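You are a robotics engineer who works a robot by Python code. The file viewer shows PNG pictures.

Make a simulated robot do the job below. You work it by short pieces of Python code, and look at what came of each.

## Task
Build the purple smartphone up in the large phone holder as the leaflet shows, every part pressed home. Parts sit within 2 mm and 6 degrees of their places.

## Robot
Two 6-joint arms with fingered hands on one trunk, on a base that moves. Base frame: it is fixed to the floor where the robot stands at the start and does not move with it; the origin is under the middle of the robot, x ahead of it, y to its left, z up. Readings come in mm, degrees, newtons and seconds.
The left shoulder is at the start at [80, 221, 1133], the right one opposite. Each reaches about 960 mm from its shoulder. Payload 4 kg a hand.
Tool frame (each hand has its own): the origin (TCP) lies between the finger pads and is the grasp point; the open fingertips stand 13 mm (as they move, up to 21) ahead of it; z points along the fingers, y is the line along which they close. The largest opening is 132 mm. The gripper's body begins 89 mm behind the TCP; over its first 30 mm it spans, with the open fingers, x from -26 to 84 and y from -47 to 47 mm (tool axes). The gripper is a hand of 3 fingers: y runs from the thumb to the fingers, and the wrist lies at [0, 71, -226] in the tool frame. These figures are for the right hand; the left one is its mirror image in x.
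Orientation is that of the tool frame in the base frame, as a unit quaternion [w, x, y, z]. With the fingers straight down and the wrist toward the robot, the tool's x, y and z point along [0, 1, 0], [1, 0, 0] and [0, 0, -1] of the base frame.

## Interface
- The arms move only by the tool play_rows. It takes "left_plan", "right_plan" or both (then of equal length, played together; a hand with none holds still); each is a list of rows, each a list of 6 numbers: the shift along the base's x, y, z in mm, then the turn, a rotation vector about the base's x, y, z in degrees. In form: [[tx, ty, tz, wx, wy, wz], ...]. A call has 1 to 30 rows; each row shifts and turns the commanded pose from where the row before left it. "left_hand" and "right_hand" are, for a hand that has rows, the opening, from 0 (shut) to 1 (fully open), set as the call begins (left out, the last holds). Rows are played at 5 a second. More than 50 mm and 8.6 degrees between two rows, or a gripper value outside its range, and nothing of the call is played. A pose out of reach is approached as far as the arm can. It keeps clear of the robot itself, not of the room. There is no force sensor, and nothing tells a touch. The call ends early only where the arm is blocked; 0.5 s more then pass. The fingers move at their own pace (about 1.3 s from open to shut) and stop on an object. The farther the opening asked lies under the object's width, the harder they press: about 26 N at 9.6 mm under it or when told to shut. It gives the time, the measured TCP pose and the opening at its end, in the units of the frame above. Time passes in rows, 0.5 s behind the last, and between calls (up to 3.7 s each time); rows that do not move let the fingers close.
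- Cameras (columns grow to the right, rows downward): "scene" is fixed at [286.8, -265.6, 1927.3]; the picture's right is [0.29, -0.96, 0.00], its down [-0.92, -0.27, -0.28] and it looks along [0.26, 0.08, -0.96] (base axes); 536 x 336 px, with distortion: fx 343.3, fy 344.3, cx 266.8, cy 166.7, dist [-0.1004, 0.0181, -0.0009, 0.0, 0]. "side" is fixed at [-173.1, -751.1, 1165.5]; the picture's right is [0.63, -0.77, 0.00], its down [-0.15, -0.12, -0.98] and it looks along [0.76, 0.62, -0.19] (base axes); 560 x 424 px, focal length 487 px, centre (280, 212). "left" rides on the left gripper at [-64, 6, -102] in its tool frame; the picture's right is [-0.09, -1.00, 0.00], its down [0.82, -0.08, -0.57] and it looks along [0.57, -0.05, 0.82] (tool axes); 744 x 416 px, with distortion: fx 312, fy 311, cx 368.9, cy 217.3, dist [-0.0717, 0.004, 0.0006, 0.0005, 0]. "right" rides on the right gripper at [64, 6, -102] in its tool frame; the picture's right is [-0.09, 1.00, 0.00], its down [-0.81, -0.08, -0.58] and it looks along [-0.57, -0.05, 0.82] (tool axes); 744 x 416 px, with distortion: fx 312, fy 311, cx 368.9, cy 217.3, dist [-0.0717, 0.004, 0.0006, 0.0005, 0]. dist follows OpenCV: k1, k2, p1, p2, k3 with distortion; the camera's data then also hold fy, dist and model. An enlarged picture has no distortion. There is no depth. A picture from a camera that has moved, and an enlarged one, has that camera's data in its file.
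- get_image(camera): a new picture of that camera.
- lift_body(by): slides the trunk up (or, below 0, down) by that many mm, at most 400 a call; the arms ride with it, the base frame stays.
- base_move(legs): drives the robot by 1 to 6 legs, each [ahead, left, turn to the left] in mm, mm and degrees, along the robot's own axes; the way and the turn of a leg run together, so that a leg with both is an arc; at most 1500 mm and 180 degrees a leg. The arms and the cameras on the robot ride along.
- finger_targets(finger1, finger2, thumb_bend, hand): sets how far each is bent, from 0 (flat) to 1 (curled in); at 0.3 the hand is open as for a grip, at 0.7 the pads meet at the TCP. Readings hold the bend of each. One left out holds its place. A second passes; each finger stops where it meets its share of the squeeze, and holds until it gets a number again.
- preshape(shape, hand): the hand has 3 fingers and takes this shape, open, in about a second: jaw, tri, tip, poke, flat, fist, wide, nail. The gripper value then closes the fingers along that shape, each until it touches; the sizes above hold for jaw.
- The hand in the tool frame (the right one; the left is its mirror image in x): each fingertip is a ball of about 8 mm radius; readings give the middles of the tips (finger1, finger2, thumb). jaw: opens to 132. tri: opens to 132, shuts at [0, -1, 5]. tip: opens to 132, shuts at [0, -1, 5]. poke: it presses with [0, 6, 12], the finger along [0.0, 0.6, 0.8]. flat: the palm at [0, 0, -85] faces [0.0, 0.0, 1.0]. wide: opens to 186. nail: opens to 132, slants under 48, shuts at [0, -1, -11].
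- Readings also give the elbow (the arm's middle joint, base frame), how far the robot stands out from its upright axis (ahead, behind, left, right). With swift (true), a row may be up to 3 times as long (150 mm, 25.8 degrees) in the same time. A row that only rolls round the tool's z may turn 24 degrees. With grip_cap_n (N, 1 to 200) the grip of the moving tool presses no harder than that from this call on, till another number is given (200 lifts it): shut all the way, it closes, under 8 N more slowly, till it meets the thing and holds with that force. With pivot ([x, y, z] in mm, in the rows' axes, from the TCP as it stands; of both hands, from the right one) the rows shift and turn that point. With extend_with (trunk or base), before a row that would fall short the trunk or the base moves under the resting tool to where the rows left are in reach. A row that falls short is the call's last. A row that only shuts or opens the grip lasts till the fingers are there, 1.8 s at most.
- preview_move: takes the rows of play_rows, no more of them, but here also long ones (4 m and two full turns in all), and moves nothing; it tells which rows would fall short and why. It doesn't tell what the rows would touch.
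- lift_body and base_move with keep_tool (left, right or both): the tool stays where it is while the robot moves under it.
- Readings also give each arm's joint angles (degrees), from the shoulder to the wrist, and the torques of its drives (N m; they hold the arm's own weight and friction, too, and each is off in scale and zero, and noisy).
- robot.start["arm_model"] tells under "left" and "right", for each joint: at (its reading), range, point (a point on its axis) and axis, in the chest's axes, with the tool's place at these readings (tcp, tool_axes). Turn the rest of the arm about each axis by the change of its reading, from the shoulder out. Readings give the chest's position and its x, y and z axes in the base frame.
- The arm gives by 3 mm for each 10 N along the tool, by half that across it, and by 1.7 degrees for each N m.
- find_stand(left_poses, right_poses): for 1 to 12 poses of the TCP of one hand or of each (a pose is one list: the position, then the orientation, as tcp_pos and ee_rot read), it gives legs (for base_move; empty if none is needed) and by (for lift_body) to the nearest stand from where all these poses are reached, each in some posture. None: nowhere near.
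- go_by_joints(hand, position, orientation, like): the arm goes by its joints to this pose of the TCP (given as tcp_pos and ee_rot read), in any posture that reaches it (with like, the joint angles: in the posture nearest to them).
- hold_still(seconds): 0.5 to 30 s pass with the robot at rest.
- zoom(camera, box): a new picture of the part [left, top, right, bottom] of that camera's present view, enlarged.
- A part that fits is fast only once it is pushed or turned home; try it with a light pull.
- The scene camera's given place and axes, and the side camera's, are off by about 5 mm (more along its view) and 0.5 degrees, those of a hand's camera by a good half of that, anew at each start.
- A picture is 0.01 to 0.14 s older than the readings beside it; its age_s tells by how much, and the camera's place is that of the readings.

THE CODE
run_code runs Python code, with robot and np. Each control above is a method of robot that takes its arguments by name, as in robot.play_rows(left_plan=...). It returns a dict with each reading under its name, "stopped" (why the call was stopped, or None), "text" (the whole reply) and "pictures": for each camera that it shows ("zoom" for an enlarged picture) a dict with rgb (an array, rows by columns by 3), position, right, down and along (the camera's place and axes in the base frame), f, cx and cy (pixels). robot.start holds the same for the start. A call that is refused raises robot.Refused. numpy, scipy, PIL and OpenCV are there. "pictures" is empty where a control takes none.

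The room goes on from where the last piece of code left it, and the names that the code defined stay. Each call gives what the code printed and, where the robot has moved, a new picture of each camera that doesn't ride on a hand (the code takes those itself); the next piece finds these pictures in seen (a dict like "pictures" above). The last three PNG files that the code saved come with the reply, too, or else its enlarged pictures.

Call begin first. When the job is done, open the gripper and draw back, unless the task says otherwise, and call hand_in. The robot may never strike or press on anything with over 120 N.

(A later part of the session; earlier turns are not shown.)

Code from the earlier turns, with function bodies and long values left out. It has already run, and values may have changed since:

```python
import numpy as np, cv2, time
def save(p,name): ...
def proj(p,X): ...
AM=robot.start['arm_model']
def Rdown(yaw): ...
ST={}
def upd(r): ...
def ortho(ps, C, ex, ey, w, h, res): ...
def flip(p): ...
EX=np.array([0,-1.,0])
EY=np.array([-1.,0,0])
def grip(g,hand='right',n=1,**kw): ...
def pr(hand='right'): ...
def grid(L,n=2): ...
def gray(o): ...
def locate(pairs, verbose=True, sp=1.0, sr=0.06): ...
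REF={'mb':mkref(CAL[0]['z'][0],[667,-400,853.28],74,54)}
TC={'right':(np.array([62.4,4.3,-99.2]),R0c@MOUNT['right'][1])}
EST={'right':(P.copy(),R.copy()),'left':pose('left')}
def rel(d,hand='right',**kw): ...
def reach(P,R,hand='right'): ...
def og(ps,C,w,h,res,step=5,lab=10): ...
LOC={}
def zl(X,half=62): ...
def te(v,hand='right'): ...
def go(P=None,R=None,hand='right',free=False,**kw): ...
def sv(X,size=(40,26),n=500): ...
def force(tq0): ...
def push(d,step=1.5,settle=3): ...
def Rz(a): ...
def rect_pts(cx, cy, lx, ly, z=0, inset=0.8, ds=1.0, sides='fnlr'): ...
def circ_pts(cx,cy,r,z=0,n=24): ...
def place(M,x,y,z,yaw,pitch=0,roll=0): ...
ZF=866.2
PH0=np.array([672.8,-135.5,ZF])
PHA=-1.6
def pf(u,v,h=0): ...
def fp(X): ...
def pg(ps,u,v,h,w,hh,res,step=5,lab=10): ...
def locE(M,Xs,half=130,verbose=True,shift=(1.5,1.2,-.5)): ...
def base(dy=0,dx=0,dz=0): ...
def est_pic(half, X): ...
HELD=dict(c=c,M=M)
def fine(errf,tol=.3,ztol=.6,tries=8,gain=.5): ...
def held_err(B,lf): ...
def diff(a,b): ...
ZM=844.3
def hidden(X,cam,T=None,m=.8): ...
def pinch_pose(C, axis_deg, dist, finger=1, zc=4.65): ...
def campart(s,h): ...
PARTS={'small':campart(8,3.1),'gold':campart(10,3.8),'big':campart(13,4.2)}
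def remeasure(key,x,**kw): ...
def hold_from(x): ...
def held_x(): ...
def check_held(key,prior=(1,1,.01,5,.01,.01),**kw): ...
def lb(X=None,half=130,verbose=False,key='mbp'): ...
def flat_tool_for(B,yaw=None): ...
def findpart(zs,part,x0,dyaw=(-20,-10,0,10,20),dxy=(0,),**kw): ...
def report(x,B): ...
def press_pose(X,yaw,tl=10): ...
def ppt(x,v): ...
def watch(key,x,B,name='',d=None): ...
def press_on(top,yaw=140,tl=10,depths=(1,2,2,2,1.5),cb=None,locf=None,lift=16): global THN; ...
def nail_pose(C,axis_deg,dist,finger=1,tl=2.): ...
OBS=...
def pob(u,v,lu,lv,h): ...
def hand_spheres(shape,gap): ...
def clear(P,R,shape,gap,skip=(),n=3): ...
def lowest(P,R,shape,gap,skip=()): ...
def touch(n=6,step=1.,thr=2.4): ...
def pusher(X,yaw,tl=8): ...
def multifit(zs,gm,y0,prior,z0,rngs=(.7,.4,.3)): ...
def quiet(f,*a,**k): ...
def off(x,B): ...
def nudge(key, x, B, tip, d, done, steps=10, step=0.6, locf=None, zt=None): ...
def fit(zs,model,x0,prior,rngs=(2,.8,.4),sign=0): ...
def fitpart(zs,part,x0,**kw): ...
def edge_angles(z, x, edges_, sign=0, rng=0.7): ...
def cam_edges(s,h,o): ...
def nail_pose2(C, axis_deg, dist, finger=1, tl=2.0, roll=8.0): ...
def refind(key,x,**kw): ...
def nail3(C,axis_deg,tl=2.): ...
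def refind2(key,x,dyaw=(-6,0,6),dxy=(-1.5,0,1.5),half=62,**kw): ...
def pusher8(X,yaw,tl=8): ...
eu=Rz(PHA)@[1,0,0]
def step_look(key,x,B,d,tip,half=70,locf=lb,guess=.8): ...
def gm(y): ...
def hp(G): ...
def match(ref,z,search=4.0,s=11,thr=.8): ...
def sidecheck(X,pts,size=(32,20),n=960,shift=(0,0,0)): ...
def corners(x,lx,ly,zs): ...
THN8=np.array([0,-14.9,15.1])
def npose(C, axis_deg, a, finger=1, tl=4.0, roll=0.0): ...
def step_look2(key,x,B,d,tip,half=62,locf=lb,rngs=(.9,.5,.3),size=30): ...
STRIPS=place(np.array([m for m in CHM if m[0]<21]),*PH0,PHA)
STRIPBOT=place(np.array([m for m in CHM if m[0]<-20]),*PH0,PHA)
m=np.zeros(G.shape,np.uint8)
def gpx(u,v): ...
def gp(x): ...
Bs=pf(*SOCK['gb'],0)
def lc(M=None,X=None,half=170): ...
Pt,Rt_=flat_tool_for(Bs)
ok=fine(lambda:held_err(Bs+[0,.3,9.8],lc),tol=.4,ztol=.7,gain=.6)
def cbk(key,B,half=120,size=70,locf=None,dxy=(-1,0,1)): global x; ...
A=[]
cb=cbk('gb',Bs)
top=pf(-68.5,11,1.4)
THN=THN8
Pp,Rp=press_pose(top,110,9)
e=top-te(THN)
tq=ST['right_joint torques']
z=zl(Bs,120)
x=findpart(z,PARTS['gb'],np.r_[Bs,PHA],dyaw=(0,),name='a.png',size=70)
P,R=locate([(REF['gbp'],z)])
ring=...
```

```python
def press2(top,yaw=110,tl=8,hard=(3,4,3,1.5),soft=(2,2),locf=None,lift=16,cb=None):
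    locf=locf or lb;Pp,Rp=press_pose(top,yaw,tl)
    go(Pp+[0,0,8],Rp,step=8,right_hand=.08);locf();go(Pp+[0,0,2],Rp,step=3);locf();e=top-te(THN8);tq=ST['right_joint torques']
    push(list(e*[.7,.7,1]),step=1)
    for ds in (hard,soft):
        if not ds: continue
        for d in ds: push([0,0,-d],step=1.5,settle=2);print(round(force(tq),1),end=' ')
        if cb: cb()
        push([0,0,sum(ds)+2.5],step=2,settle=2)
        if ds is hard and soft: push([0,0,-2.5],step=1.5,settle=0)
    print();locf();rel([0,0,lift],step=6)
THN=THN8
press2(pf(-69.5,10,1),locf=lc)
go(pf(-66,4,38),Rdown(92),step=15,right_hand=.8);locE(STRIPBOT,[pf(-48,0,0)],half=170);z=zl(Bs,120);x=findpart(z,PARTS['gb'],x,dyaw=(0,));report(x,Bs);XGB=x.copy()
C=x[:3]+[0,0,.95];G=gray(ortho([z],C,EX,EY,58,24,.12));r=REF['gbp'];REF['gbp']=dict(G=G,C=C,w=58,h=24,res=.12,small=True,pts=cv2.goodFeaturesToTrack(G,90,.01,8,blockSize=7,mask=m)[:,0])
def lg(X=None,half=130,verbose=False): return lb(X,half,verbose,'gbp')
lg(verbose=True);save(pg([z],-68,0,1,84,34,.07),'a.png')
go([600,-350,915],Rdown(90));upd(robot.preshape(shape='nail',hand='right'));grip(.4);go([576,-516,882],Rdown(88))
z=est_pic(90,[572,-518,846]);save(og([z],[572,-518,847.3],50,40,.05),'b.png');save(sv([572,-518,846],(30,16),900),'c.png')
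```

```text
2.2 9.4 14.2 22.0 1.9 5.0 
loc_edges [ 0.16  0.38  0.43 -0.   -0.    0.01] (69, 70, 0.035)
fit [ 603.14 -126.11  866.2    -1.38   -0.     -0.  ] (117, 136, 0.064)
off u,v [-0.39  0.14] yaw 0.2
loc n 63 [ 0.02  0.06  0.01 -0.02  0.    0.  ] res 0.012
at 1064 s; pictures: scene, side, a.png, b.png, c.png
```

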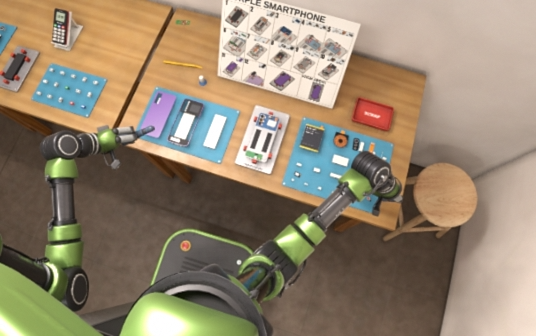

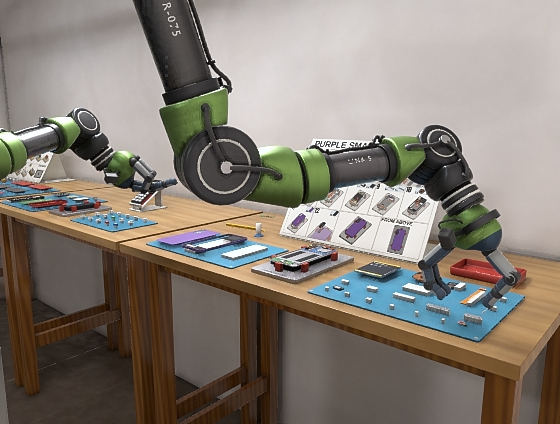

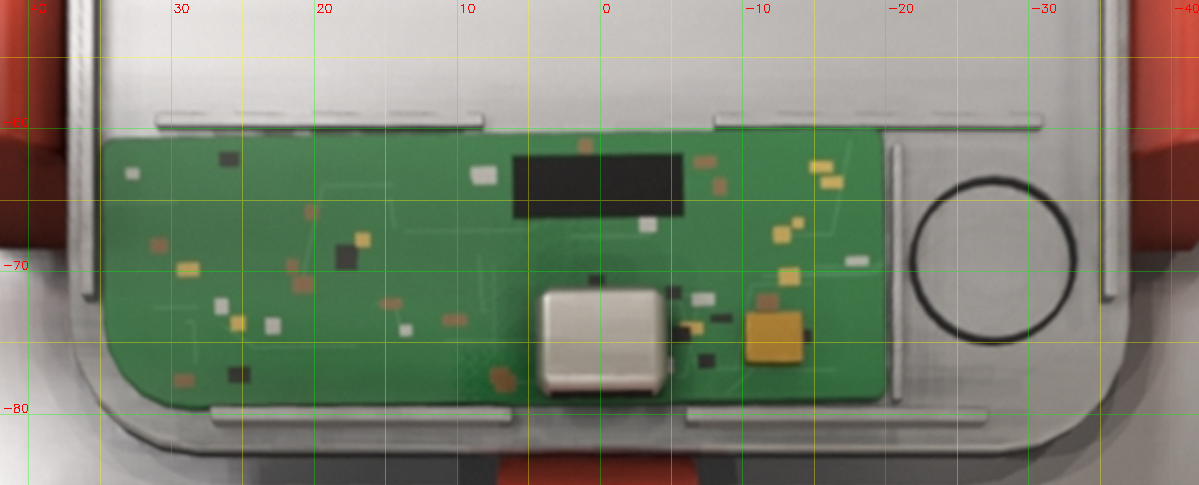

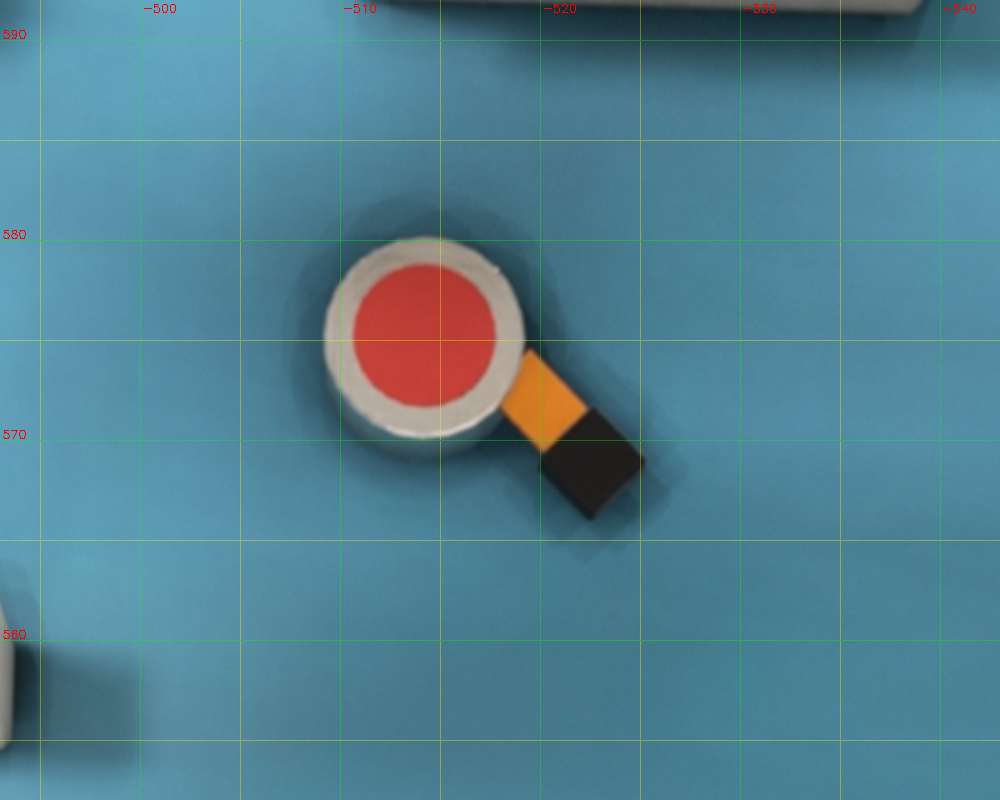

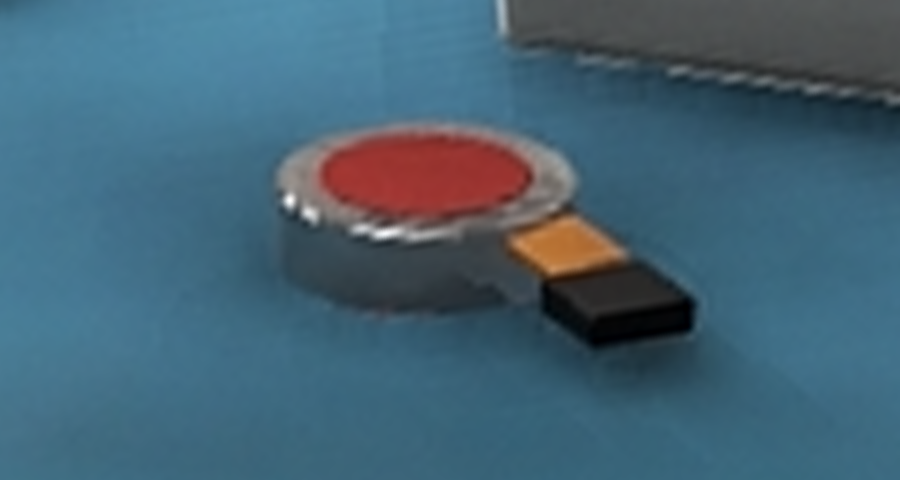

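```python
PARTS['mot']=dict(h=2.8,boxes=[(-1.7,10.3,3.9,3.8,2.3,2.3,.4,'fnlr'),(-1.7,6.6,3.1,3.4,2.3,2.3,.4,'fn')],circles=[(0,0,5,2.8),(0,0,3.55,2.85)])
z=zl([572,-518,846],62);xs=findpart(z,PARTS['mot'],[575.1,-514.3,ZM,135],dyaw=(-3,0,3),mask=False,name='a.png',size=30)
for k in ('front','ear','gold','shield','small','big','gb'): print(k,np.round(OBS[k][:2]))
OBS['p_front']=(557,-492.5,4.6,4.6,0,852.3);OBS['p_ear']=(561.5,-312.6,4,10,0,852.3);OBS['p_gb']=(615,-402,11.5,44,-1.6,852.3);OBS['brS']=(595,-526.5,7.5,30,-1.6,855.3);OBS['brL']=(596.5,-470,7.5,42,-1.6,855.3)
OBS['mot']=(xs[0],xs[1],7,7,0,847.1);OBS['gb']=pob(-69.9,7.4,19,54.6,1)
for f in (1,-1):
  for psi in (110,120,130,140):
    Pp,Rp=npose(xs[:3]+[0,0,1.5],psi,0,f,4,3);print(f,psi,round(reach(Pp,Rp)[0]),round(reach(Pp+[0,0,40],Rp)[0]),clear(Pp,Rp,'nail',9,n=2,skip=('mot',)))
for psi in (40,50,60,160,170):
    Pp,Rp=npose(pf(-10,0,1.5),psi,0,1,4,3);print(psi,round(reach(Pp,Rp)[0]),round(reach(Pp+[0,0,25],Rp)[0]),clear(Pp,Rp,'nail',9,n=2,skip=('floor',)))
```

```text
fit [ 575.29 -514.17  844.3   136.23    0.     -0.  ] (92, 114, 0.033)
front [ 745. -162.]
ear [ 746. -142.]
gold [ 726. -114.]
shield [ 725. -152.]
small [ 714. -114.]
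big [ 741. -114.]
gb [ 604. -126.]
1 110 41 37 [(-4.9, 'p_front', 'f1'), (-1.7, 'brS', 'th')]
1 120 27 24 [(-5.1, 'p_front', 'f1'), (-3.2, 'brS', 'th')]
1 130 12 10 [(-4.2, 'brS', 'th'), (-3.1, 'p_front', 'f1')]
1 140 -8 -9 [(-4.8, 'brS', 'th'), (0.9, 'p_front', 'f1')]
-1 110 39 35 [(-1.6, 'p_front', 'f1'), (7.2, 'brS', 'th')]
-1 120 27 24 [(1.2, 'p_front', 'f2'), (4.4, 'brS', 'th')]
-1 130 13 11 [(-2.9, 'p_front', 'f2'), (1.9, 'brS', 'th')]
-1 140 -5 -8 [(-5.0, 'p_front', 'f2'), (-0.2, 'brS', 'th')]
40 -25 -39 [(4.3, 'wallL', 'f1'), (5.2, 'board', 'f2')]
50 -18 -36 [(3.1, 'wallL', 'f1'), (5.5, 'small', 'f2')]
60 -4 -20 [(2.6, 'wallL', 'f1'), (7.3, 'board', 'f2')]
160 36 33 [(6.1, 'wallL', 'f2'), (8.1, 'cl3', 'f2')]
170 22 21 [(9.3, 'gb', 'f1'), (9.4, 'wallL', 'f2')]
at 1064 s; pictures: a.png
```

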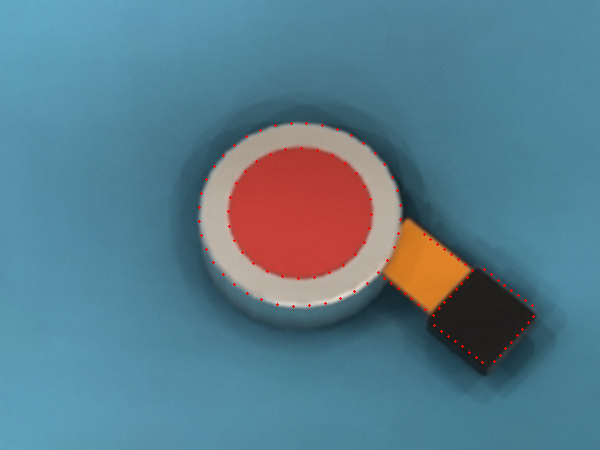

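```python
def gp(x): return npose(x[:3]+[0,0,1.5],118,0,-1,4,3)
Pp,Rp=gp(xs);grip(.07,grip_cap_n=3.5)
go(Pp+[0,0,18],Rp,step=5);xs=refind2('mot',xs,dyaw=(0,),mask=False)
Pp,Rp=gp(xs);go(Pp+[0,0,5],Rp,step=3);xs=refind2('mot',xs,dyaw=(0,),dxy=(-.8,0,.8))
Pp,Rp=gp(xs);go(Pp+[0,0,1.5],Rp,step=1.5);touch(thr=2.6,n=5);push([0,0,1.2]);xs=refind2('mot',xs,dyaw=(0,),dxy=(-.8,0,.8),name='a.png',size=30);print('off',gp(xs)[0]-EST['right'][0])
save(sidecheck(xs[:3]+[0,0,3],[ppt(xs,[5*np.cos(t),5*np.sin(t),2.8]) for t in np.arange(8)*np.pi/4],size=(44,24)),'b.png');pr()
```

```text
fit [ 574.94 -515.39  844.3   135.42    0.      0.  ] (96, 114, 0.041)
fit [ 575.   -516.53  844.3   136.26    0.      0.  ] (77, 106, 0.05)
[(844.5, 845.1, -1.5), (843.5, 844.6, 0.9), (842.5, 842.3, 2.3), (841.5, 842.3, 3.0)]
fit [ 575.05 -516.77  844.3   135.24    0.     -0.  ] (62, 90, 0.055)
off [ 0.04 -0.25  1.3 ]
[569.3, -517.9, 842.6] 8.8 nail [0.72, 0.72, 0.54] [[12.9, 11.9, -10.4], [-12.7, 12.8, -10.7], [-1.0, -13.5, -12.3]]
at 1076 s; pictures: scene, side, a.png, b.png
```

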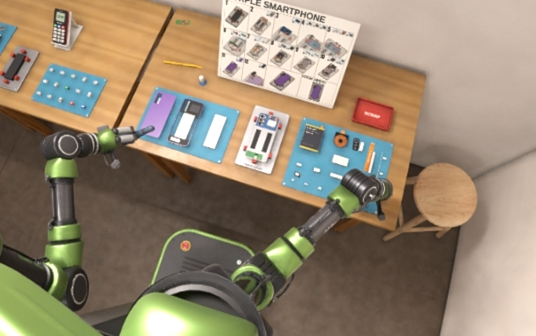

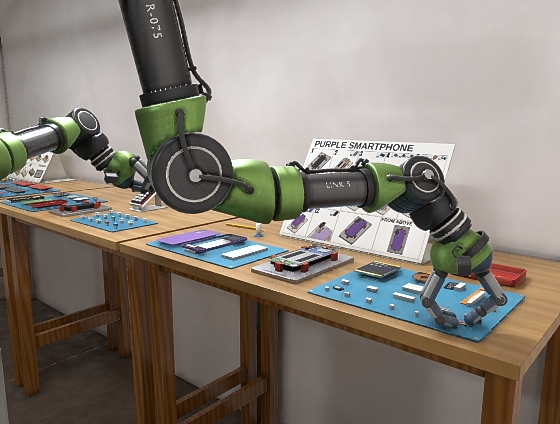

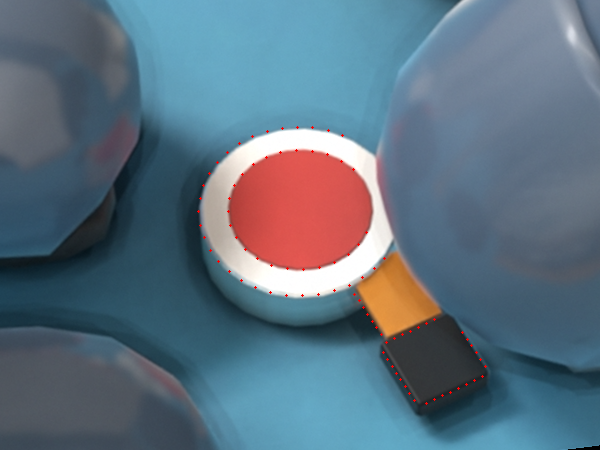

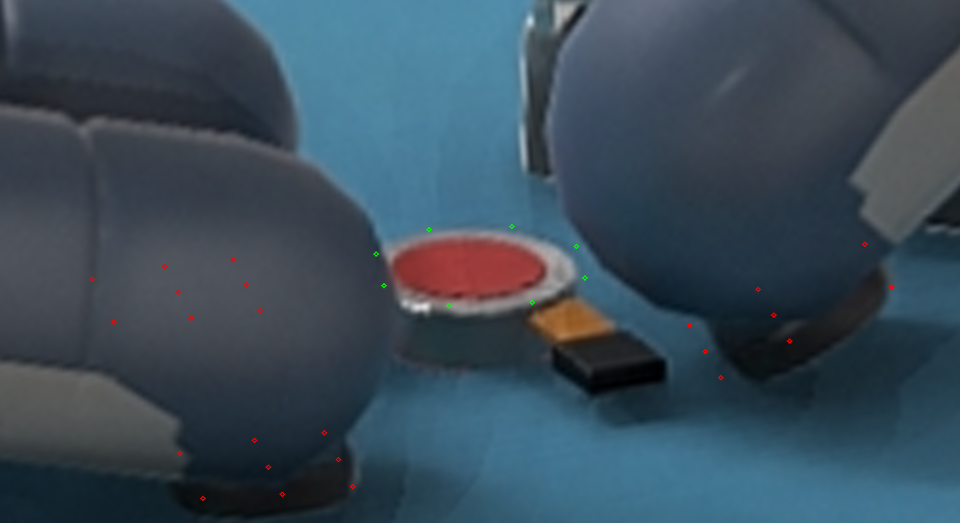

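```python
push([0,0,1.0],step=.5);grip(0.0,grip_cap_n=3.5,n=1);grip(0.,n=3);pr()
xg=refind2('mot',xs,dyaw=(-20,-12,-6,0,6),dxy=(-1,0,1),name='',size=30);A=[LOC['fitimg']];hold_from(xg);B=[sv(xs[:3]+[0,0,3],(40,24),600)]
rel([0,0,7],step=3.5);pr();x=check_held('mot',prior=(1,1,.5,5,8,8),name='',size=30,rngs=(.8,.5,.3));A.append(LOC['fitimg']);B.append(sv(xs[:3]+[0,0,8],(40,24),600))
save(np.vstack([grid(A),grid(B)]),'a.png')
```

```text
[569.5, -517.1, 842.7] 0.0 nail [0.76, 0.74, 0.59] [[11.1, 4.8, -10.8], [-12.0, 8.7, -10.5], [0.4, -8.0, -12.4]]
fit [ 575.06 -516.26  844.3   115.8     0.     -0.  ] (12, 13, 0.011)
in tool [-6.24 -0.68 -0.92]
[569.1, -518.8, 850.5] 0.0 nail [0.76, 0.74, 0.59] [[11.1, 4.8, -10.8], [-12.0, 8.7, -10.5], [0.4, -8.0, -11.1]]
fit [ 574.85 -516.17  851.26  115.88   -2.42    1.7 ] (12, 14, 0.024)
in tool [-6.1  -0.51 -0.87]
at 1080 s; pictures: scene, side, a.png
```

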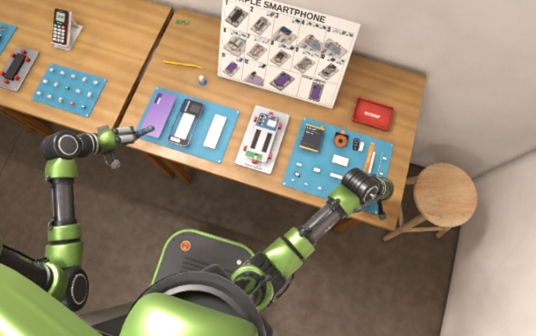

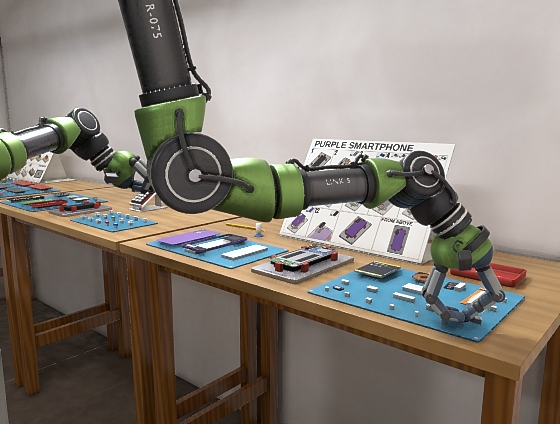

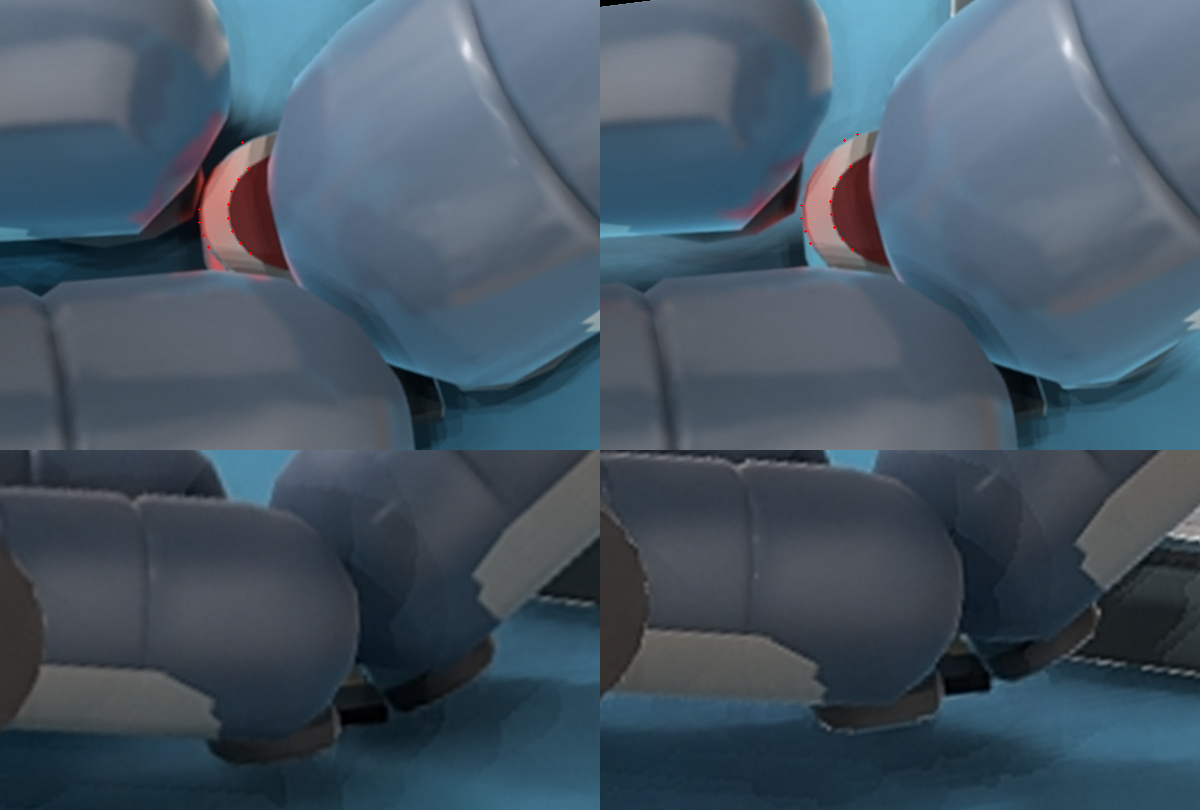

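```python
def rot_held(B,psi,extra=None):
    R=Rz(psi-118)@Rp
    if extra is not None: R=extra@R
    return np.array(B)-R@HELD['c'],R
best=[]
for u in (-25,-10,5):
  for v in (-8,4):
    for psi in (50,55,60,65,70):
        P_,R_=rot_held(pf(u,v,0),psi);mm=min(reach(P_,R_)[0],reach(P_+[0,0,14],R_)[0])
        if mm>2: best.append((psi,u,v,round(mm),clear(P_,R_,'nail',9,n=1,skip=('floor',))));break
print(best)
```

```text
[]
at 1080 s; pictures: none, as the robot has not moved
```

```python
ch0=list(ST['chest position']);print(ch0,ST['robot x, y, heading'])
def reach_at(P,R,dx=0,dy=0,dz=0): return reach(np.array(P)-[dx,dy,dz],R)
for psi in (50,60,70,80):
    P_,R_=rot_held(pf(0,0,0),psi);print(psi,[round(reach_at(P_,R_,dz=dz)[0]) for dz in (-30,0,20,40)],[round(reach_at(P_,R_,dx=dx)[0]) for dx in (-40,-80)],reach(P_,R_)[1].round(0))
print(AM['right']['range'])
```

```text
[112.9, 1.1, 1466.9] [110.3, -1.6, 0.0]
50 [-35, -17, -2, 4] [4, -16] [ -15.   36.    0.   41.  -24. -115.  -40.]
60 [-28, -7, 2, 6] [5, -11] [ -16.   30.    0.   53.  -30. -115.  -51.]
70 [-12, 2, 5, 9] [8, -5] [ -18.   27.    0.   58.  -35. -113.  -60.]
80 [2, 6, 9, 12] [11, 6] [ -19.   25.    0.   62.  -39. -109.  -68.]
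[[-107.0, 107.0], [-66.0, 124.0], [0.0, 0.0], [2.0, 147.0], [-164.0, 164.0], [-115.0, 115.0], [-172.0, 172.0]]
at 1080 s; pictures: none, as the robot has not moved
```

```python
base(dz=40);pr()
Bm=pf(-5,0,0);Pt,Rt_=rot_held(Bm,58);print(reach(Pt,Rt_)[0],reach(Pt+[0,0,16],Rt_)[0],clear(Pt,Rt_,'nail',9,n=3))
go([640,-250,898],Rz(-30)@Rp,step=15);go(Pt+[0,0,14],Rt_,step=15);pr()
def ls(half=200,X=None): return locE(STRIPS,[pf(-15,0,0) if X is None else X],half=half,verbose=False)
locE(STRIPS,[pf(-15,0,0)],half=200);save(flip(LOC['p']),'b.png')
go(Pt+[0,0,3],Rt_,step=3);ls();go(Pt+[0,0,.8],Rt_,step=1);touch(n=3,thr=1.5);ls();print(fp(te(HELD['c'])))
save(sv(Bm+[0,0,3],(40,24),800),'a.png')
```

```text
chest [ 112.7   -0.1 1506.7]
[568.6, -517.6, 891.0] 0.0 nail [0.76, 0.74, 0.59] [[11.1, 4.8, -10.8], [-12.0, 8.7, -10.5], [0.4, -8.0, -11.1]]
4.689638780953032 1.3249750074874243 [(-0.2, 'floor', 'f2n'), (2.7, 'wallL', 'f1'), (8.3, 'board', 'f2')]
[663.7, -131.8, 879.7] 0.0 nail [0.76, 0.74, 0.59] [[11.1, 4.8, -10.8], [-12.0, 8.7, -10.5], [0.4, -8.0, -11.1]]
loc_edges [ 0.77  0.65  0.65 -0.    0.   -0.01] (101, 164, 0.035)
[(865.4, 867.0, 0.0), (864.4, 866.9, 1.5), (863.4, 866.1, 2.2)]
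[-4.54  0.97 -0.45]
at 1095 s; pictures: scene, side, b.png, a.png
```

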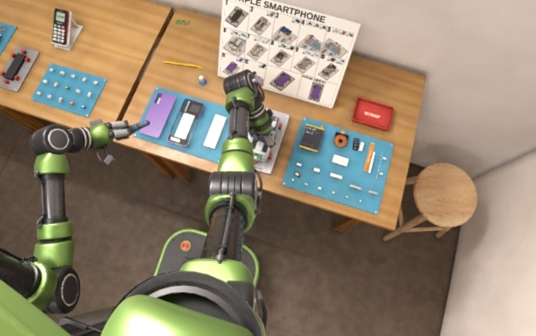

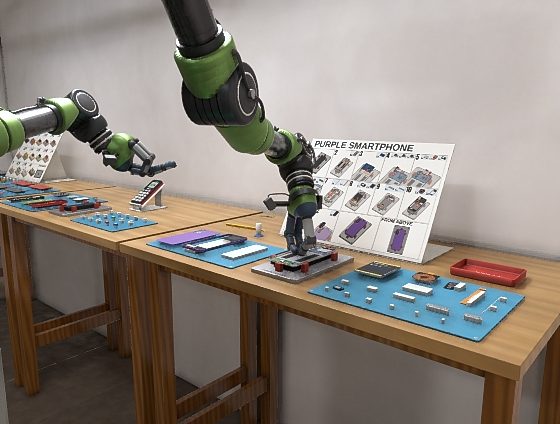

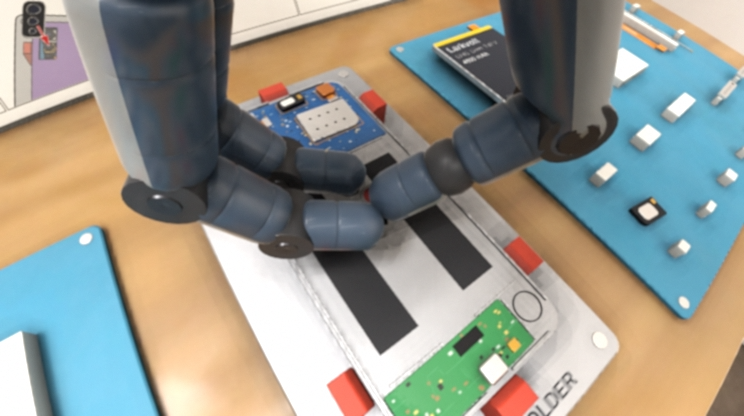

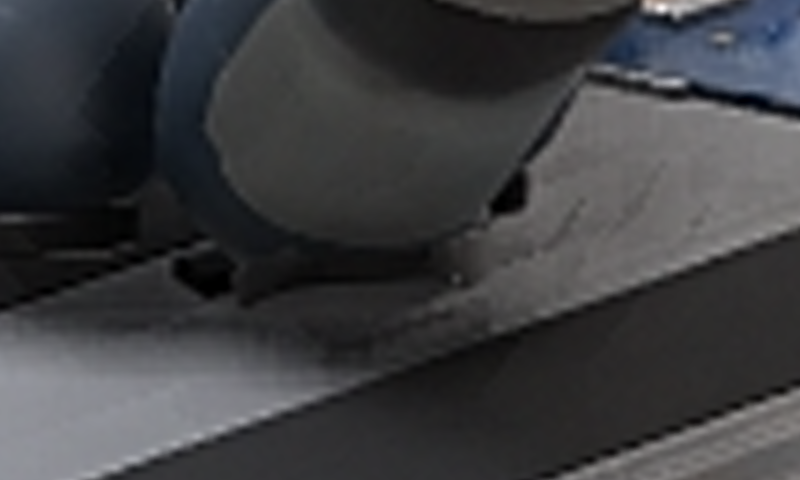

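```python
push([0,0,1.2],step=.6);grip(.08,n=4);push([0,0,8],step=2);rel([0,0,6],step=3)
go(pf(-5,0,26),Rdown(110),step=8,right_hand=.3);locE(STRIPS,[pf(-15,0,0)],half=200)
xs=findpart(zl(Bm,62),PARTS['mot'],np.r_[Bm+[0,1,0],63],dyaw=(-14,-7,0,7,14),dxy=(-1.2,0,1.2),name='a.png',size=34);print(fp(xs[:3]))
```

```text
loc_edges [-0.26 -0.42 -1.46 -0.01  0.    0.04] (144, 164, 0.037)
fit [ 667.77 -134.97  866.2    63.85   -0.      0.  ] (84, 114, 0.074)
[-5.05  0.39 -0.  ]
at 1103 s; pictures: scene, side, a.png
```

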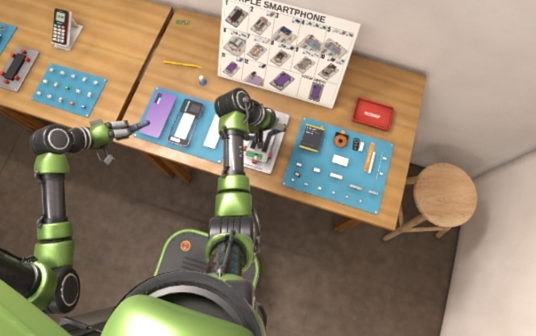

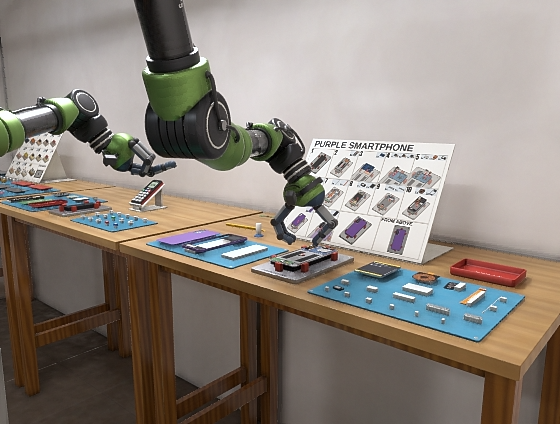

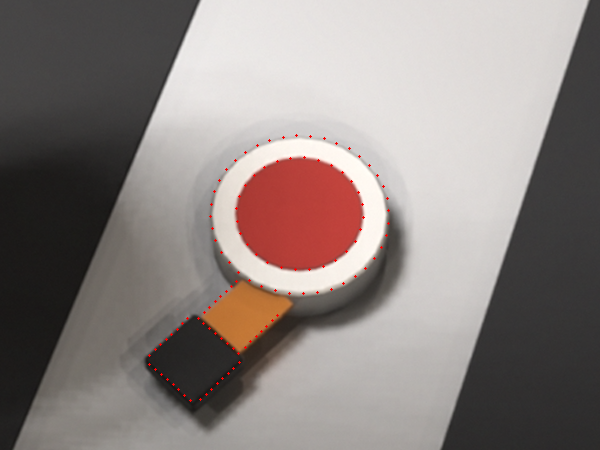

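```python
def gp(x): return npose(ppt(x,[-.3,3.6,1.6]),90+x[3]+5,0,-1,3,2)
Pp,Rp=gp(xs);OBS['mot']=(xs[0],xs[1],7,7,0,ZF+2.8);print(reach(Pp,Rp)[0],clear(Pp,Rp,'nail',17,n=3,skip=('mot',)))
HELD.update(c=Rp.T@(xs[:3]-Pp),M=Rp.T@Rz(xs[3]));Bs=pf(-68.7,-27.76,0);Pt,Rt_=flat_tool_for(Bs);print(HELD['c'],reach(Pt,Rt_)[0],reach(Pt+[0,0,15],Rt_)[0],clear(Pt,Rt_,'nail',9,n=4),clear(Pt,Rt_,'nail',14,n=4))
grip(.13,grip_cap_n=3)
go(Pp+[0,0,14],Rp,step=5);ls();xs=findpart(zl(xs[:3],62),PARTS['mot'],xs,dyaw=(0,))
Pp,Rp=gp(xs);go(Pp+[0,0,4],Rp,step=3);ls();go(Pp+[0,0,.4],Rp,step=1.5);ls();xs=findpart(zl(xs[:3],62),PARTS['mot'],xs,dyaw=(0,),name='a.png',size=34);print('off',gp(xs)[0]-EST['right'][0]);pr()
save(sv(xs[:3]+[0,0,3],(44,24),900),'b.png')
```

```text
39.09206355472131 [(0.4, 'floor', 'f2n'), (7.5, 'gb', 'f1'), (10.1, 'wallL', 'f2')]
[-6.04 -4.52 -0.31] 14.708980935813244 12.747264192683502 [(-0.4, 'gb', 'f2n'), (-0.0, 'cl6', 'f1'), (0.2, 'wallR', 'thn'), (0.3, 'floor', 'thn')] [(-1.3, 'cl6', 'f1n'), (-0.7, 'wallR', 'thn'), (-0.6, 'gb', 'f2n'), (0.4, 'floor', 'f2n')]
fit [ 667.63 -134.86  866.2    64.34   -0.      0.  ] (72, 106, 0.082)
fit [ 667.6  -134.89  866.2    64.32   -0.     -0.  ] (85, 106, 0.071)
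off [ 0.43 -0.24 -0.93]
[660.0, -138.5, 865.9] 18.2 nail [0.71, 0.7, 0.49] [[11.7, 15.8, -10.9], [-12.1, 17.2, -11.3], [0.2, -17.4, -12.3]]
at 1110 s; pictures: scene, side, a.png, b.png
```

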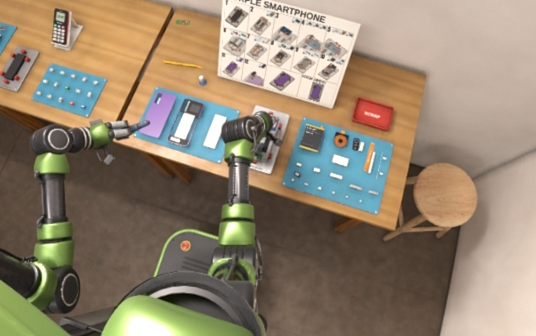

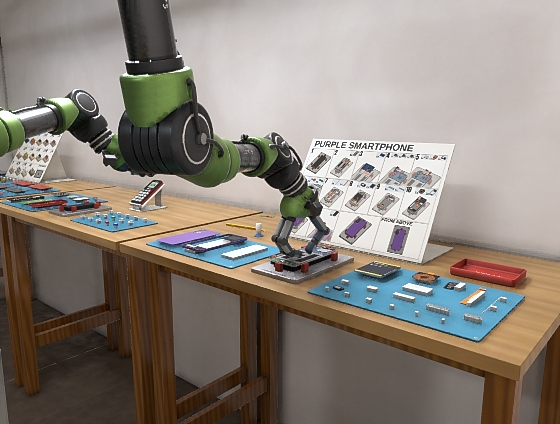

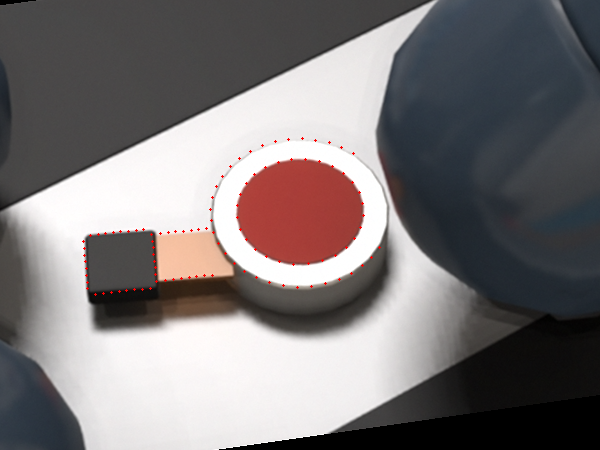

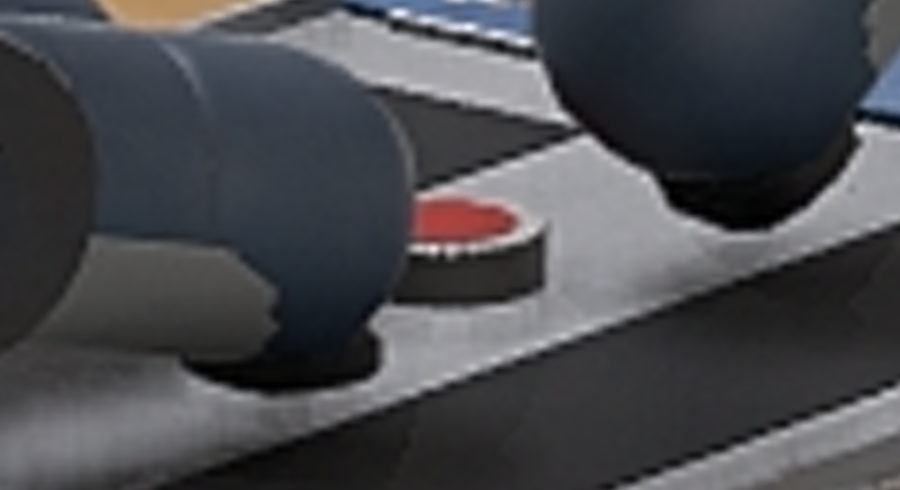

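```python
ok=fine(lambda:(ls() and gp(xs)[0]-EST['right'][0]),tol=.45,ztol=.35,gain=.7)
grip(0.0,grip_cap_n=3,n=1);grip(0.,n=3);pr();ls()
xg=findpart(zl(xs[:3],62),PARTS['mot'],xs,dyaw=(-6,0,6),dxy=(-1,0,1),name='',size=34);A=[LOC['fitimg']];hold_from(xg);B=[sv(xs[:3]+[0,0,3],(40,24),600)]
rel([0,0,6],step=3);pr();ls();x=check_held('mot',prior=(1,1,.5,5,8,8),name='',size=34,rngs=(.8,.5,.3));A.append(LOC['fitimg']);B.append(sv(xs[:3]+[0,0,7],(40,24),600))
save(np.vstack([grid(A),grid(B)]),'a.png')
```

```text
e [ 0.43 -0.23 -0.94];  e [-0.34 -0.35  0.31]; ok
[660.0, -139.6, 865.7] 0.1 nail [0.76, 0.74, 0.59] [[11.6, 5.8, -12.3], [-12.2, 8.2, -11.4], [0.4, -9.1, -12.0]]
fit [ 664.99 -135.19  866.2    58.54   -0.      0.  ] (11, 16, 0.037)
in tool [-4.26 -1.88 -0.5 ]
[660.9, -138.6, 872.7] 0.1 nail [0.76, 0.74, 0.59] [[11.6, 5.8, -12.3], [-12.2, 8.2, -11.4], [0.4, -9.1, -12.0]]
fit [ 664.78 -135.43  872.1    60.36    5.18    1.33] (13, 22, 0.032)
in tool [-4.38 -2.05 -0.55]
at 1114 s; pictures: scene, side, a.png
```

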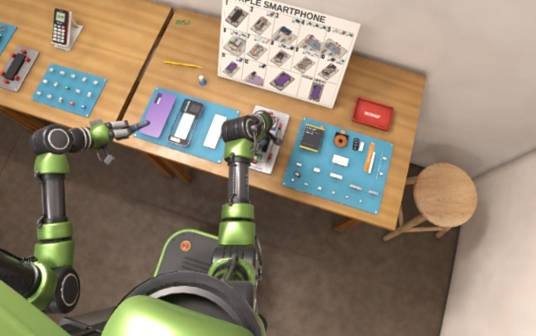

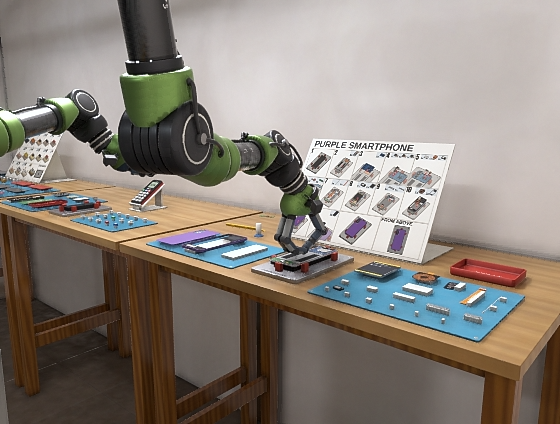

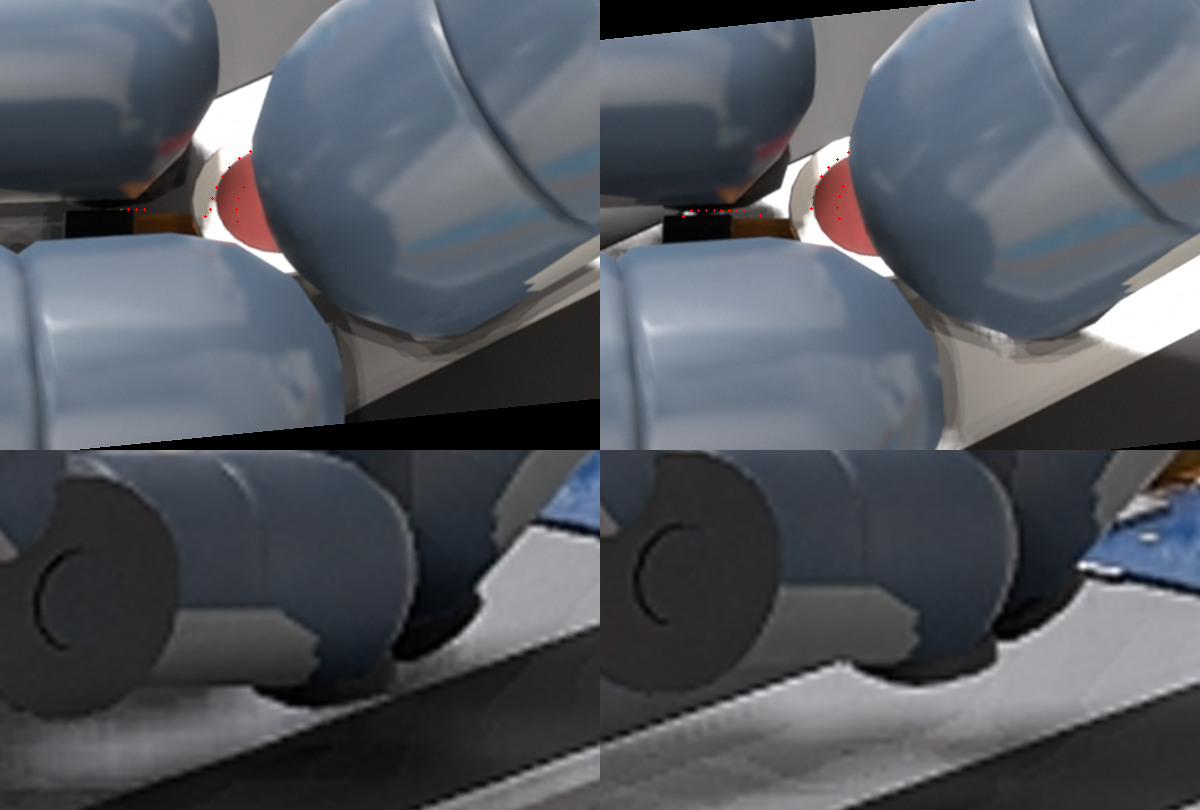

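```python
def arc(r,z,a0,a1,n):
    t=np.radians(np.linspace(a0,a1,n));return np.c_[r*np.cos(t),r*np.sin(t),z+0*t,np.cos(t),np.sin(t),0*t]
MH=np.vstack([arc(3.55,2.85,35,165,14),arc(5,2.8,60,105,6),rect_pts(-1.7,10.3,3.9,3.8,2.3,.4,.4,'f'),rect_pts(-1.7,6.9,3.1,2.8,2.3,.3,.4,'f'),rect_pts(-.6,10.3,1.7,3.8,2.3,.3,.4,'l')])
def fitM(z,M,x0,prior=(2,2,.01,10,.01,.01),rngs=(1.5,.8,.4,.3),size=26):
    x,info=fit(z,lambda y:place(M,*y),np.array(x0,float),prior,rngs);cam=np.array(z['position'])
    res=size/800;C=x[:3]+Rz(x[3])@M[:,:3].mean(0);d=C-cam;d/=np.linalg.norm(d);ex=np.cross(d,[0,0,1.]);ex/=np.linalg.norm(ex);ey=np.cross(d,ex)
    o=ortho(z,C,ex,ey,size,size*.6,res);vp=dict(rgb=o,position=cam,right=ex,down=ey,along=d,f=np.linalg.norm(C-cam)/res,cx=o.shape[1]/2,cy=o.shape[0]/2)
    for u,v in proj(vp,place(M,*x)[:,:3]): cv2.circle(o,(int(u),int(v)),1,(0,255,0),-1)
    LOC['fitimg']=o;print('fit',x,info);return x
rel([0,0,8],step=4);ls();z=zl(te(HELD['c']),62);x0=held_x();x0[4:]=0;x0[:3]+=Rz(x0[3])@[0,1.3,0]
x=fitM(z,MH,x0);save(LOC['fitimg'],'a.png');hold_from(x)
```

```text
fit [ 663.88 -134.5   880.57   63.59    0.     -0.  ] (26, 37, 0.04)
in tool [-5.18 -0.87 -0.64]
at 1115 s; pictures: scene, side, a.png
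```

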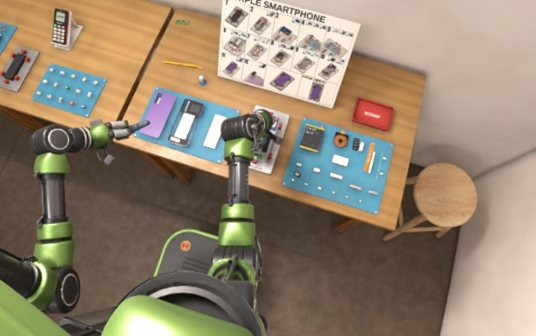

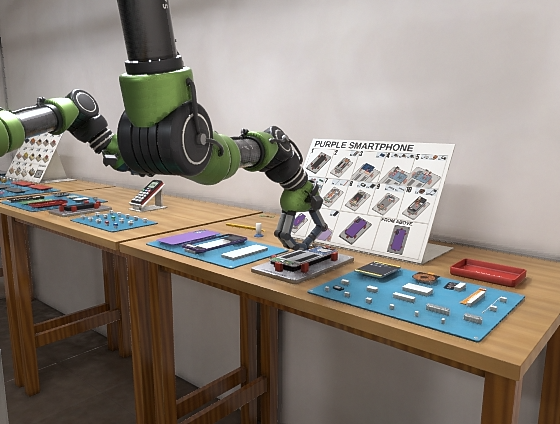

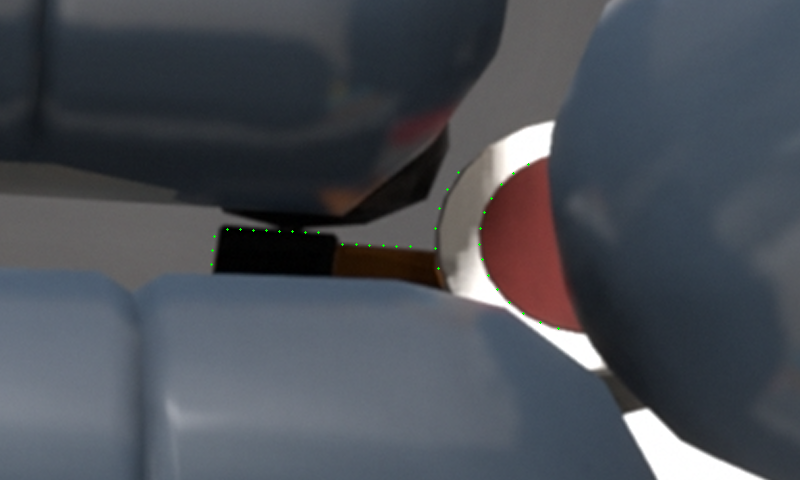

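```python
Pt,Rt_=flat_tool_for(Bs);print(reach(Pt,Rt_)[0],clear(Pt,Rt_,'nail',0,n=4),clear(Pt,Rt_,'nail',7,n=4))
go(Pt+[0,0,14],Rt_,step=12);pr();lg(pf(-66,-4,1),half=150,verbose=True);e1=EST['right'][0].copy();save(flip(LOC['z'][0]),'b.png')
go(Pt+[0,0,4],Rt_,step=3);lg(pf(-66,-4,1),half=150,verbose=True)
x=fitM(zl(te(HELD['c']),62),MH,held_x(),prior=(1,1,.01,6,.01,.01),rngs=(.8,.5,.3));save(LOC['fitimg'],'a.png');hold_from(x);report(x,Bs)
save(sv(Bs+[0,4,3],(50,28),900),'c.png')
```

```text
15.69621394241959 [(-0.6, 'wallR', 'thn'), (-0.2, 'gb', 'f2n'), (-0.1, 'floor', 'thn'), (1.2, 'wallB', 'f1n')] [(-0.6, 'wallR', 'thn'), (-0.5, 'gb', 'f2n'), (0.1, 'floor', 'thn'), (0.8, 'cl6', 'f1')]
[597.0, -160.9, 880.0] 0.1 nail [0.76, 0.74, 0.59] [[11.6, 5.8, -12.3], [-12.2, 8.2, -11.4], [0.4, -9.1, -12.0]]
locate failed 1
locate failed 0
fit [ 603.23 -161.32  870.19   -2.17    0.15   -0.26] (31, 37, 0.054)
in tool [-5.06 -0.86 -0.63]
off u,v [-0.12  0.01] yaw -0.6
at 1120 s; pictures: scene, side, b.png, a.png, c.png
```

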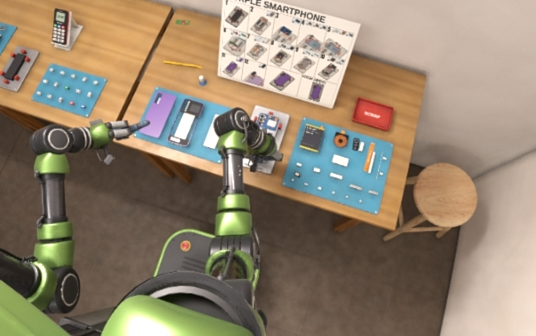

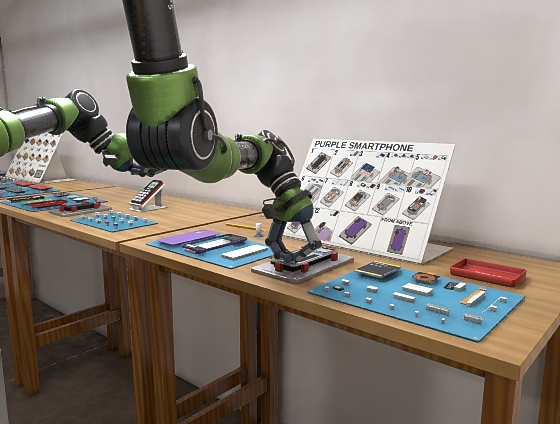

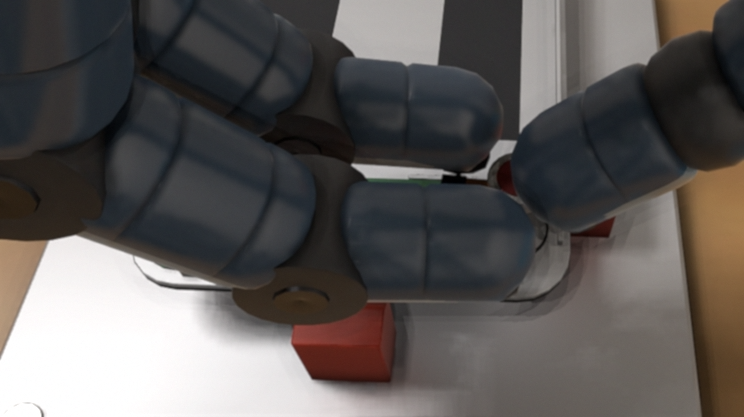

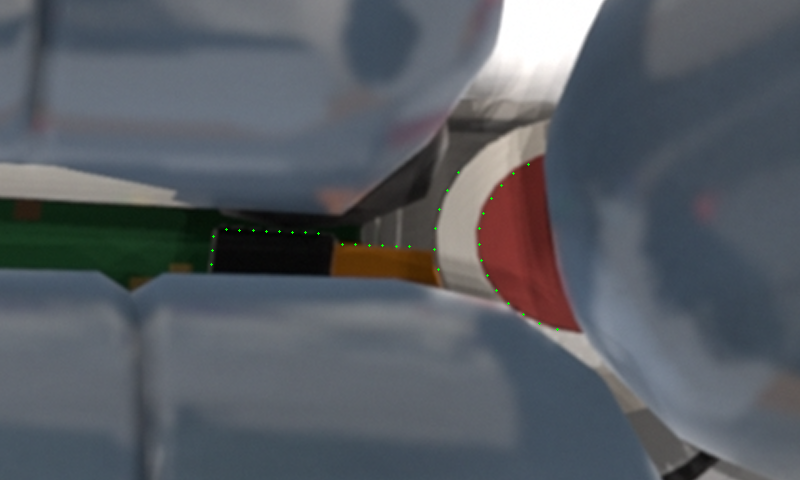

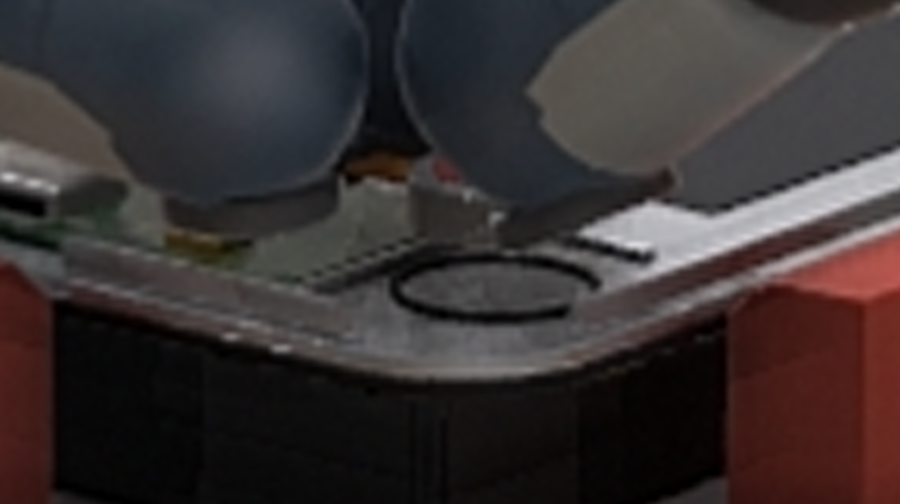

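```python
RING=place(circ_pts(-68.7,-27.76,5.95,0,40),*PH0,PHA)
def lv(M,Xs,half=130,verbose=False):
    cam=te(TC['right'][0]);return locE(M[~hidden(M[:,:3],cam,m=1.5)],Xs,half=half,verbose=verbose)
def lm(verbose=False): return lv(STRIPS,[pf(-35,-15,0),pf(5,-10,0)],110,verbose)
lm(True);print(fp(te(HELD['c']))-fp(Bs));save(grid([flip(z) for z in LOC['z']]),'b.png')
tq=ST['right_joint torques']
ok=fine(lambda:held_err(Bs+[0,0,2.5],lm),tol=.4,ztol=.6,gain=.7);lm(True)
push([0,0,-2.2],step=.7);lm();print(fp(te(HELD['c']))-fp(Bs),force(tq))
x=fitM(zl(te(HELD['c']),62),MH,held_x(),prior=(1,1,.01,6,.01,.01),rngs=(.8,.5,.3));save(LOC['fitimg'],'a.png');report(x,Bs)
save(sv(Bs+[0,4,3],(50,28),900),'c.png')
```

```text
loc_edges [ 0.05  0.17  0.01 -0.    0.   -0.01] (121, 124, 0.007)
[-0.08  0.16  4.  ]
  e [ 0.08 -0.16 -1.5 ];  e [ 0.15 -0.   -0.5 ]; ok
loc_edges [ 0.    0.05  0.01  0.    0.01 -0.06] (123, 126, 0.013)
[-0.39 -0.1   0.57] 0.0243037379261861
fit [ 602.95 -161.41  866.77   -2.18    0.21   -0.23] (31, 37, 0.049)
off u,v [-0.4  -0.09] yaw -0.6
at 1122 s; pictures: scene, side, b.png, a.png, c.png
```

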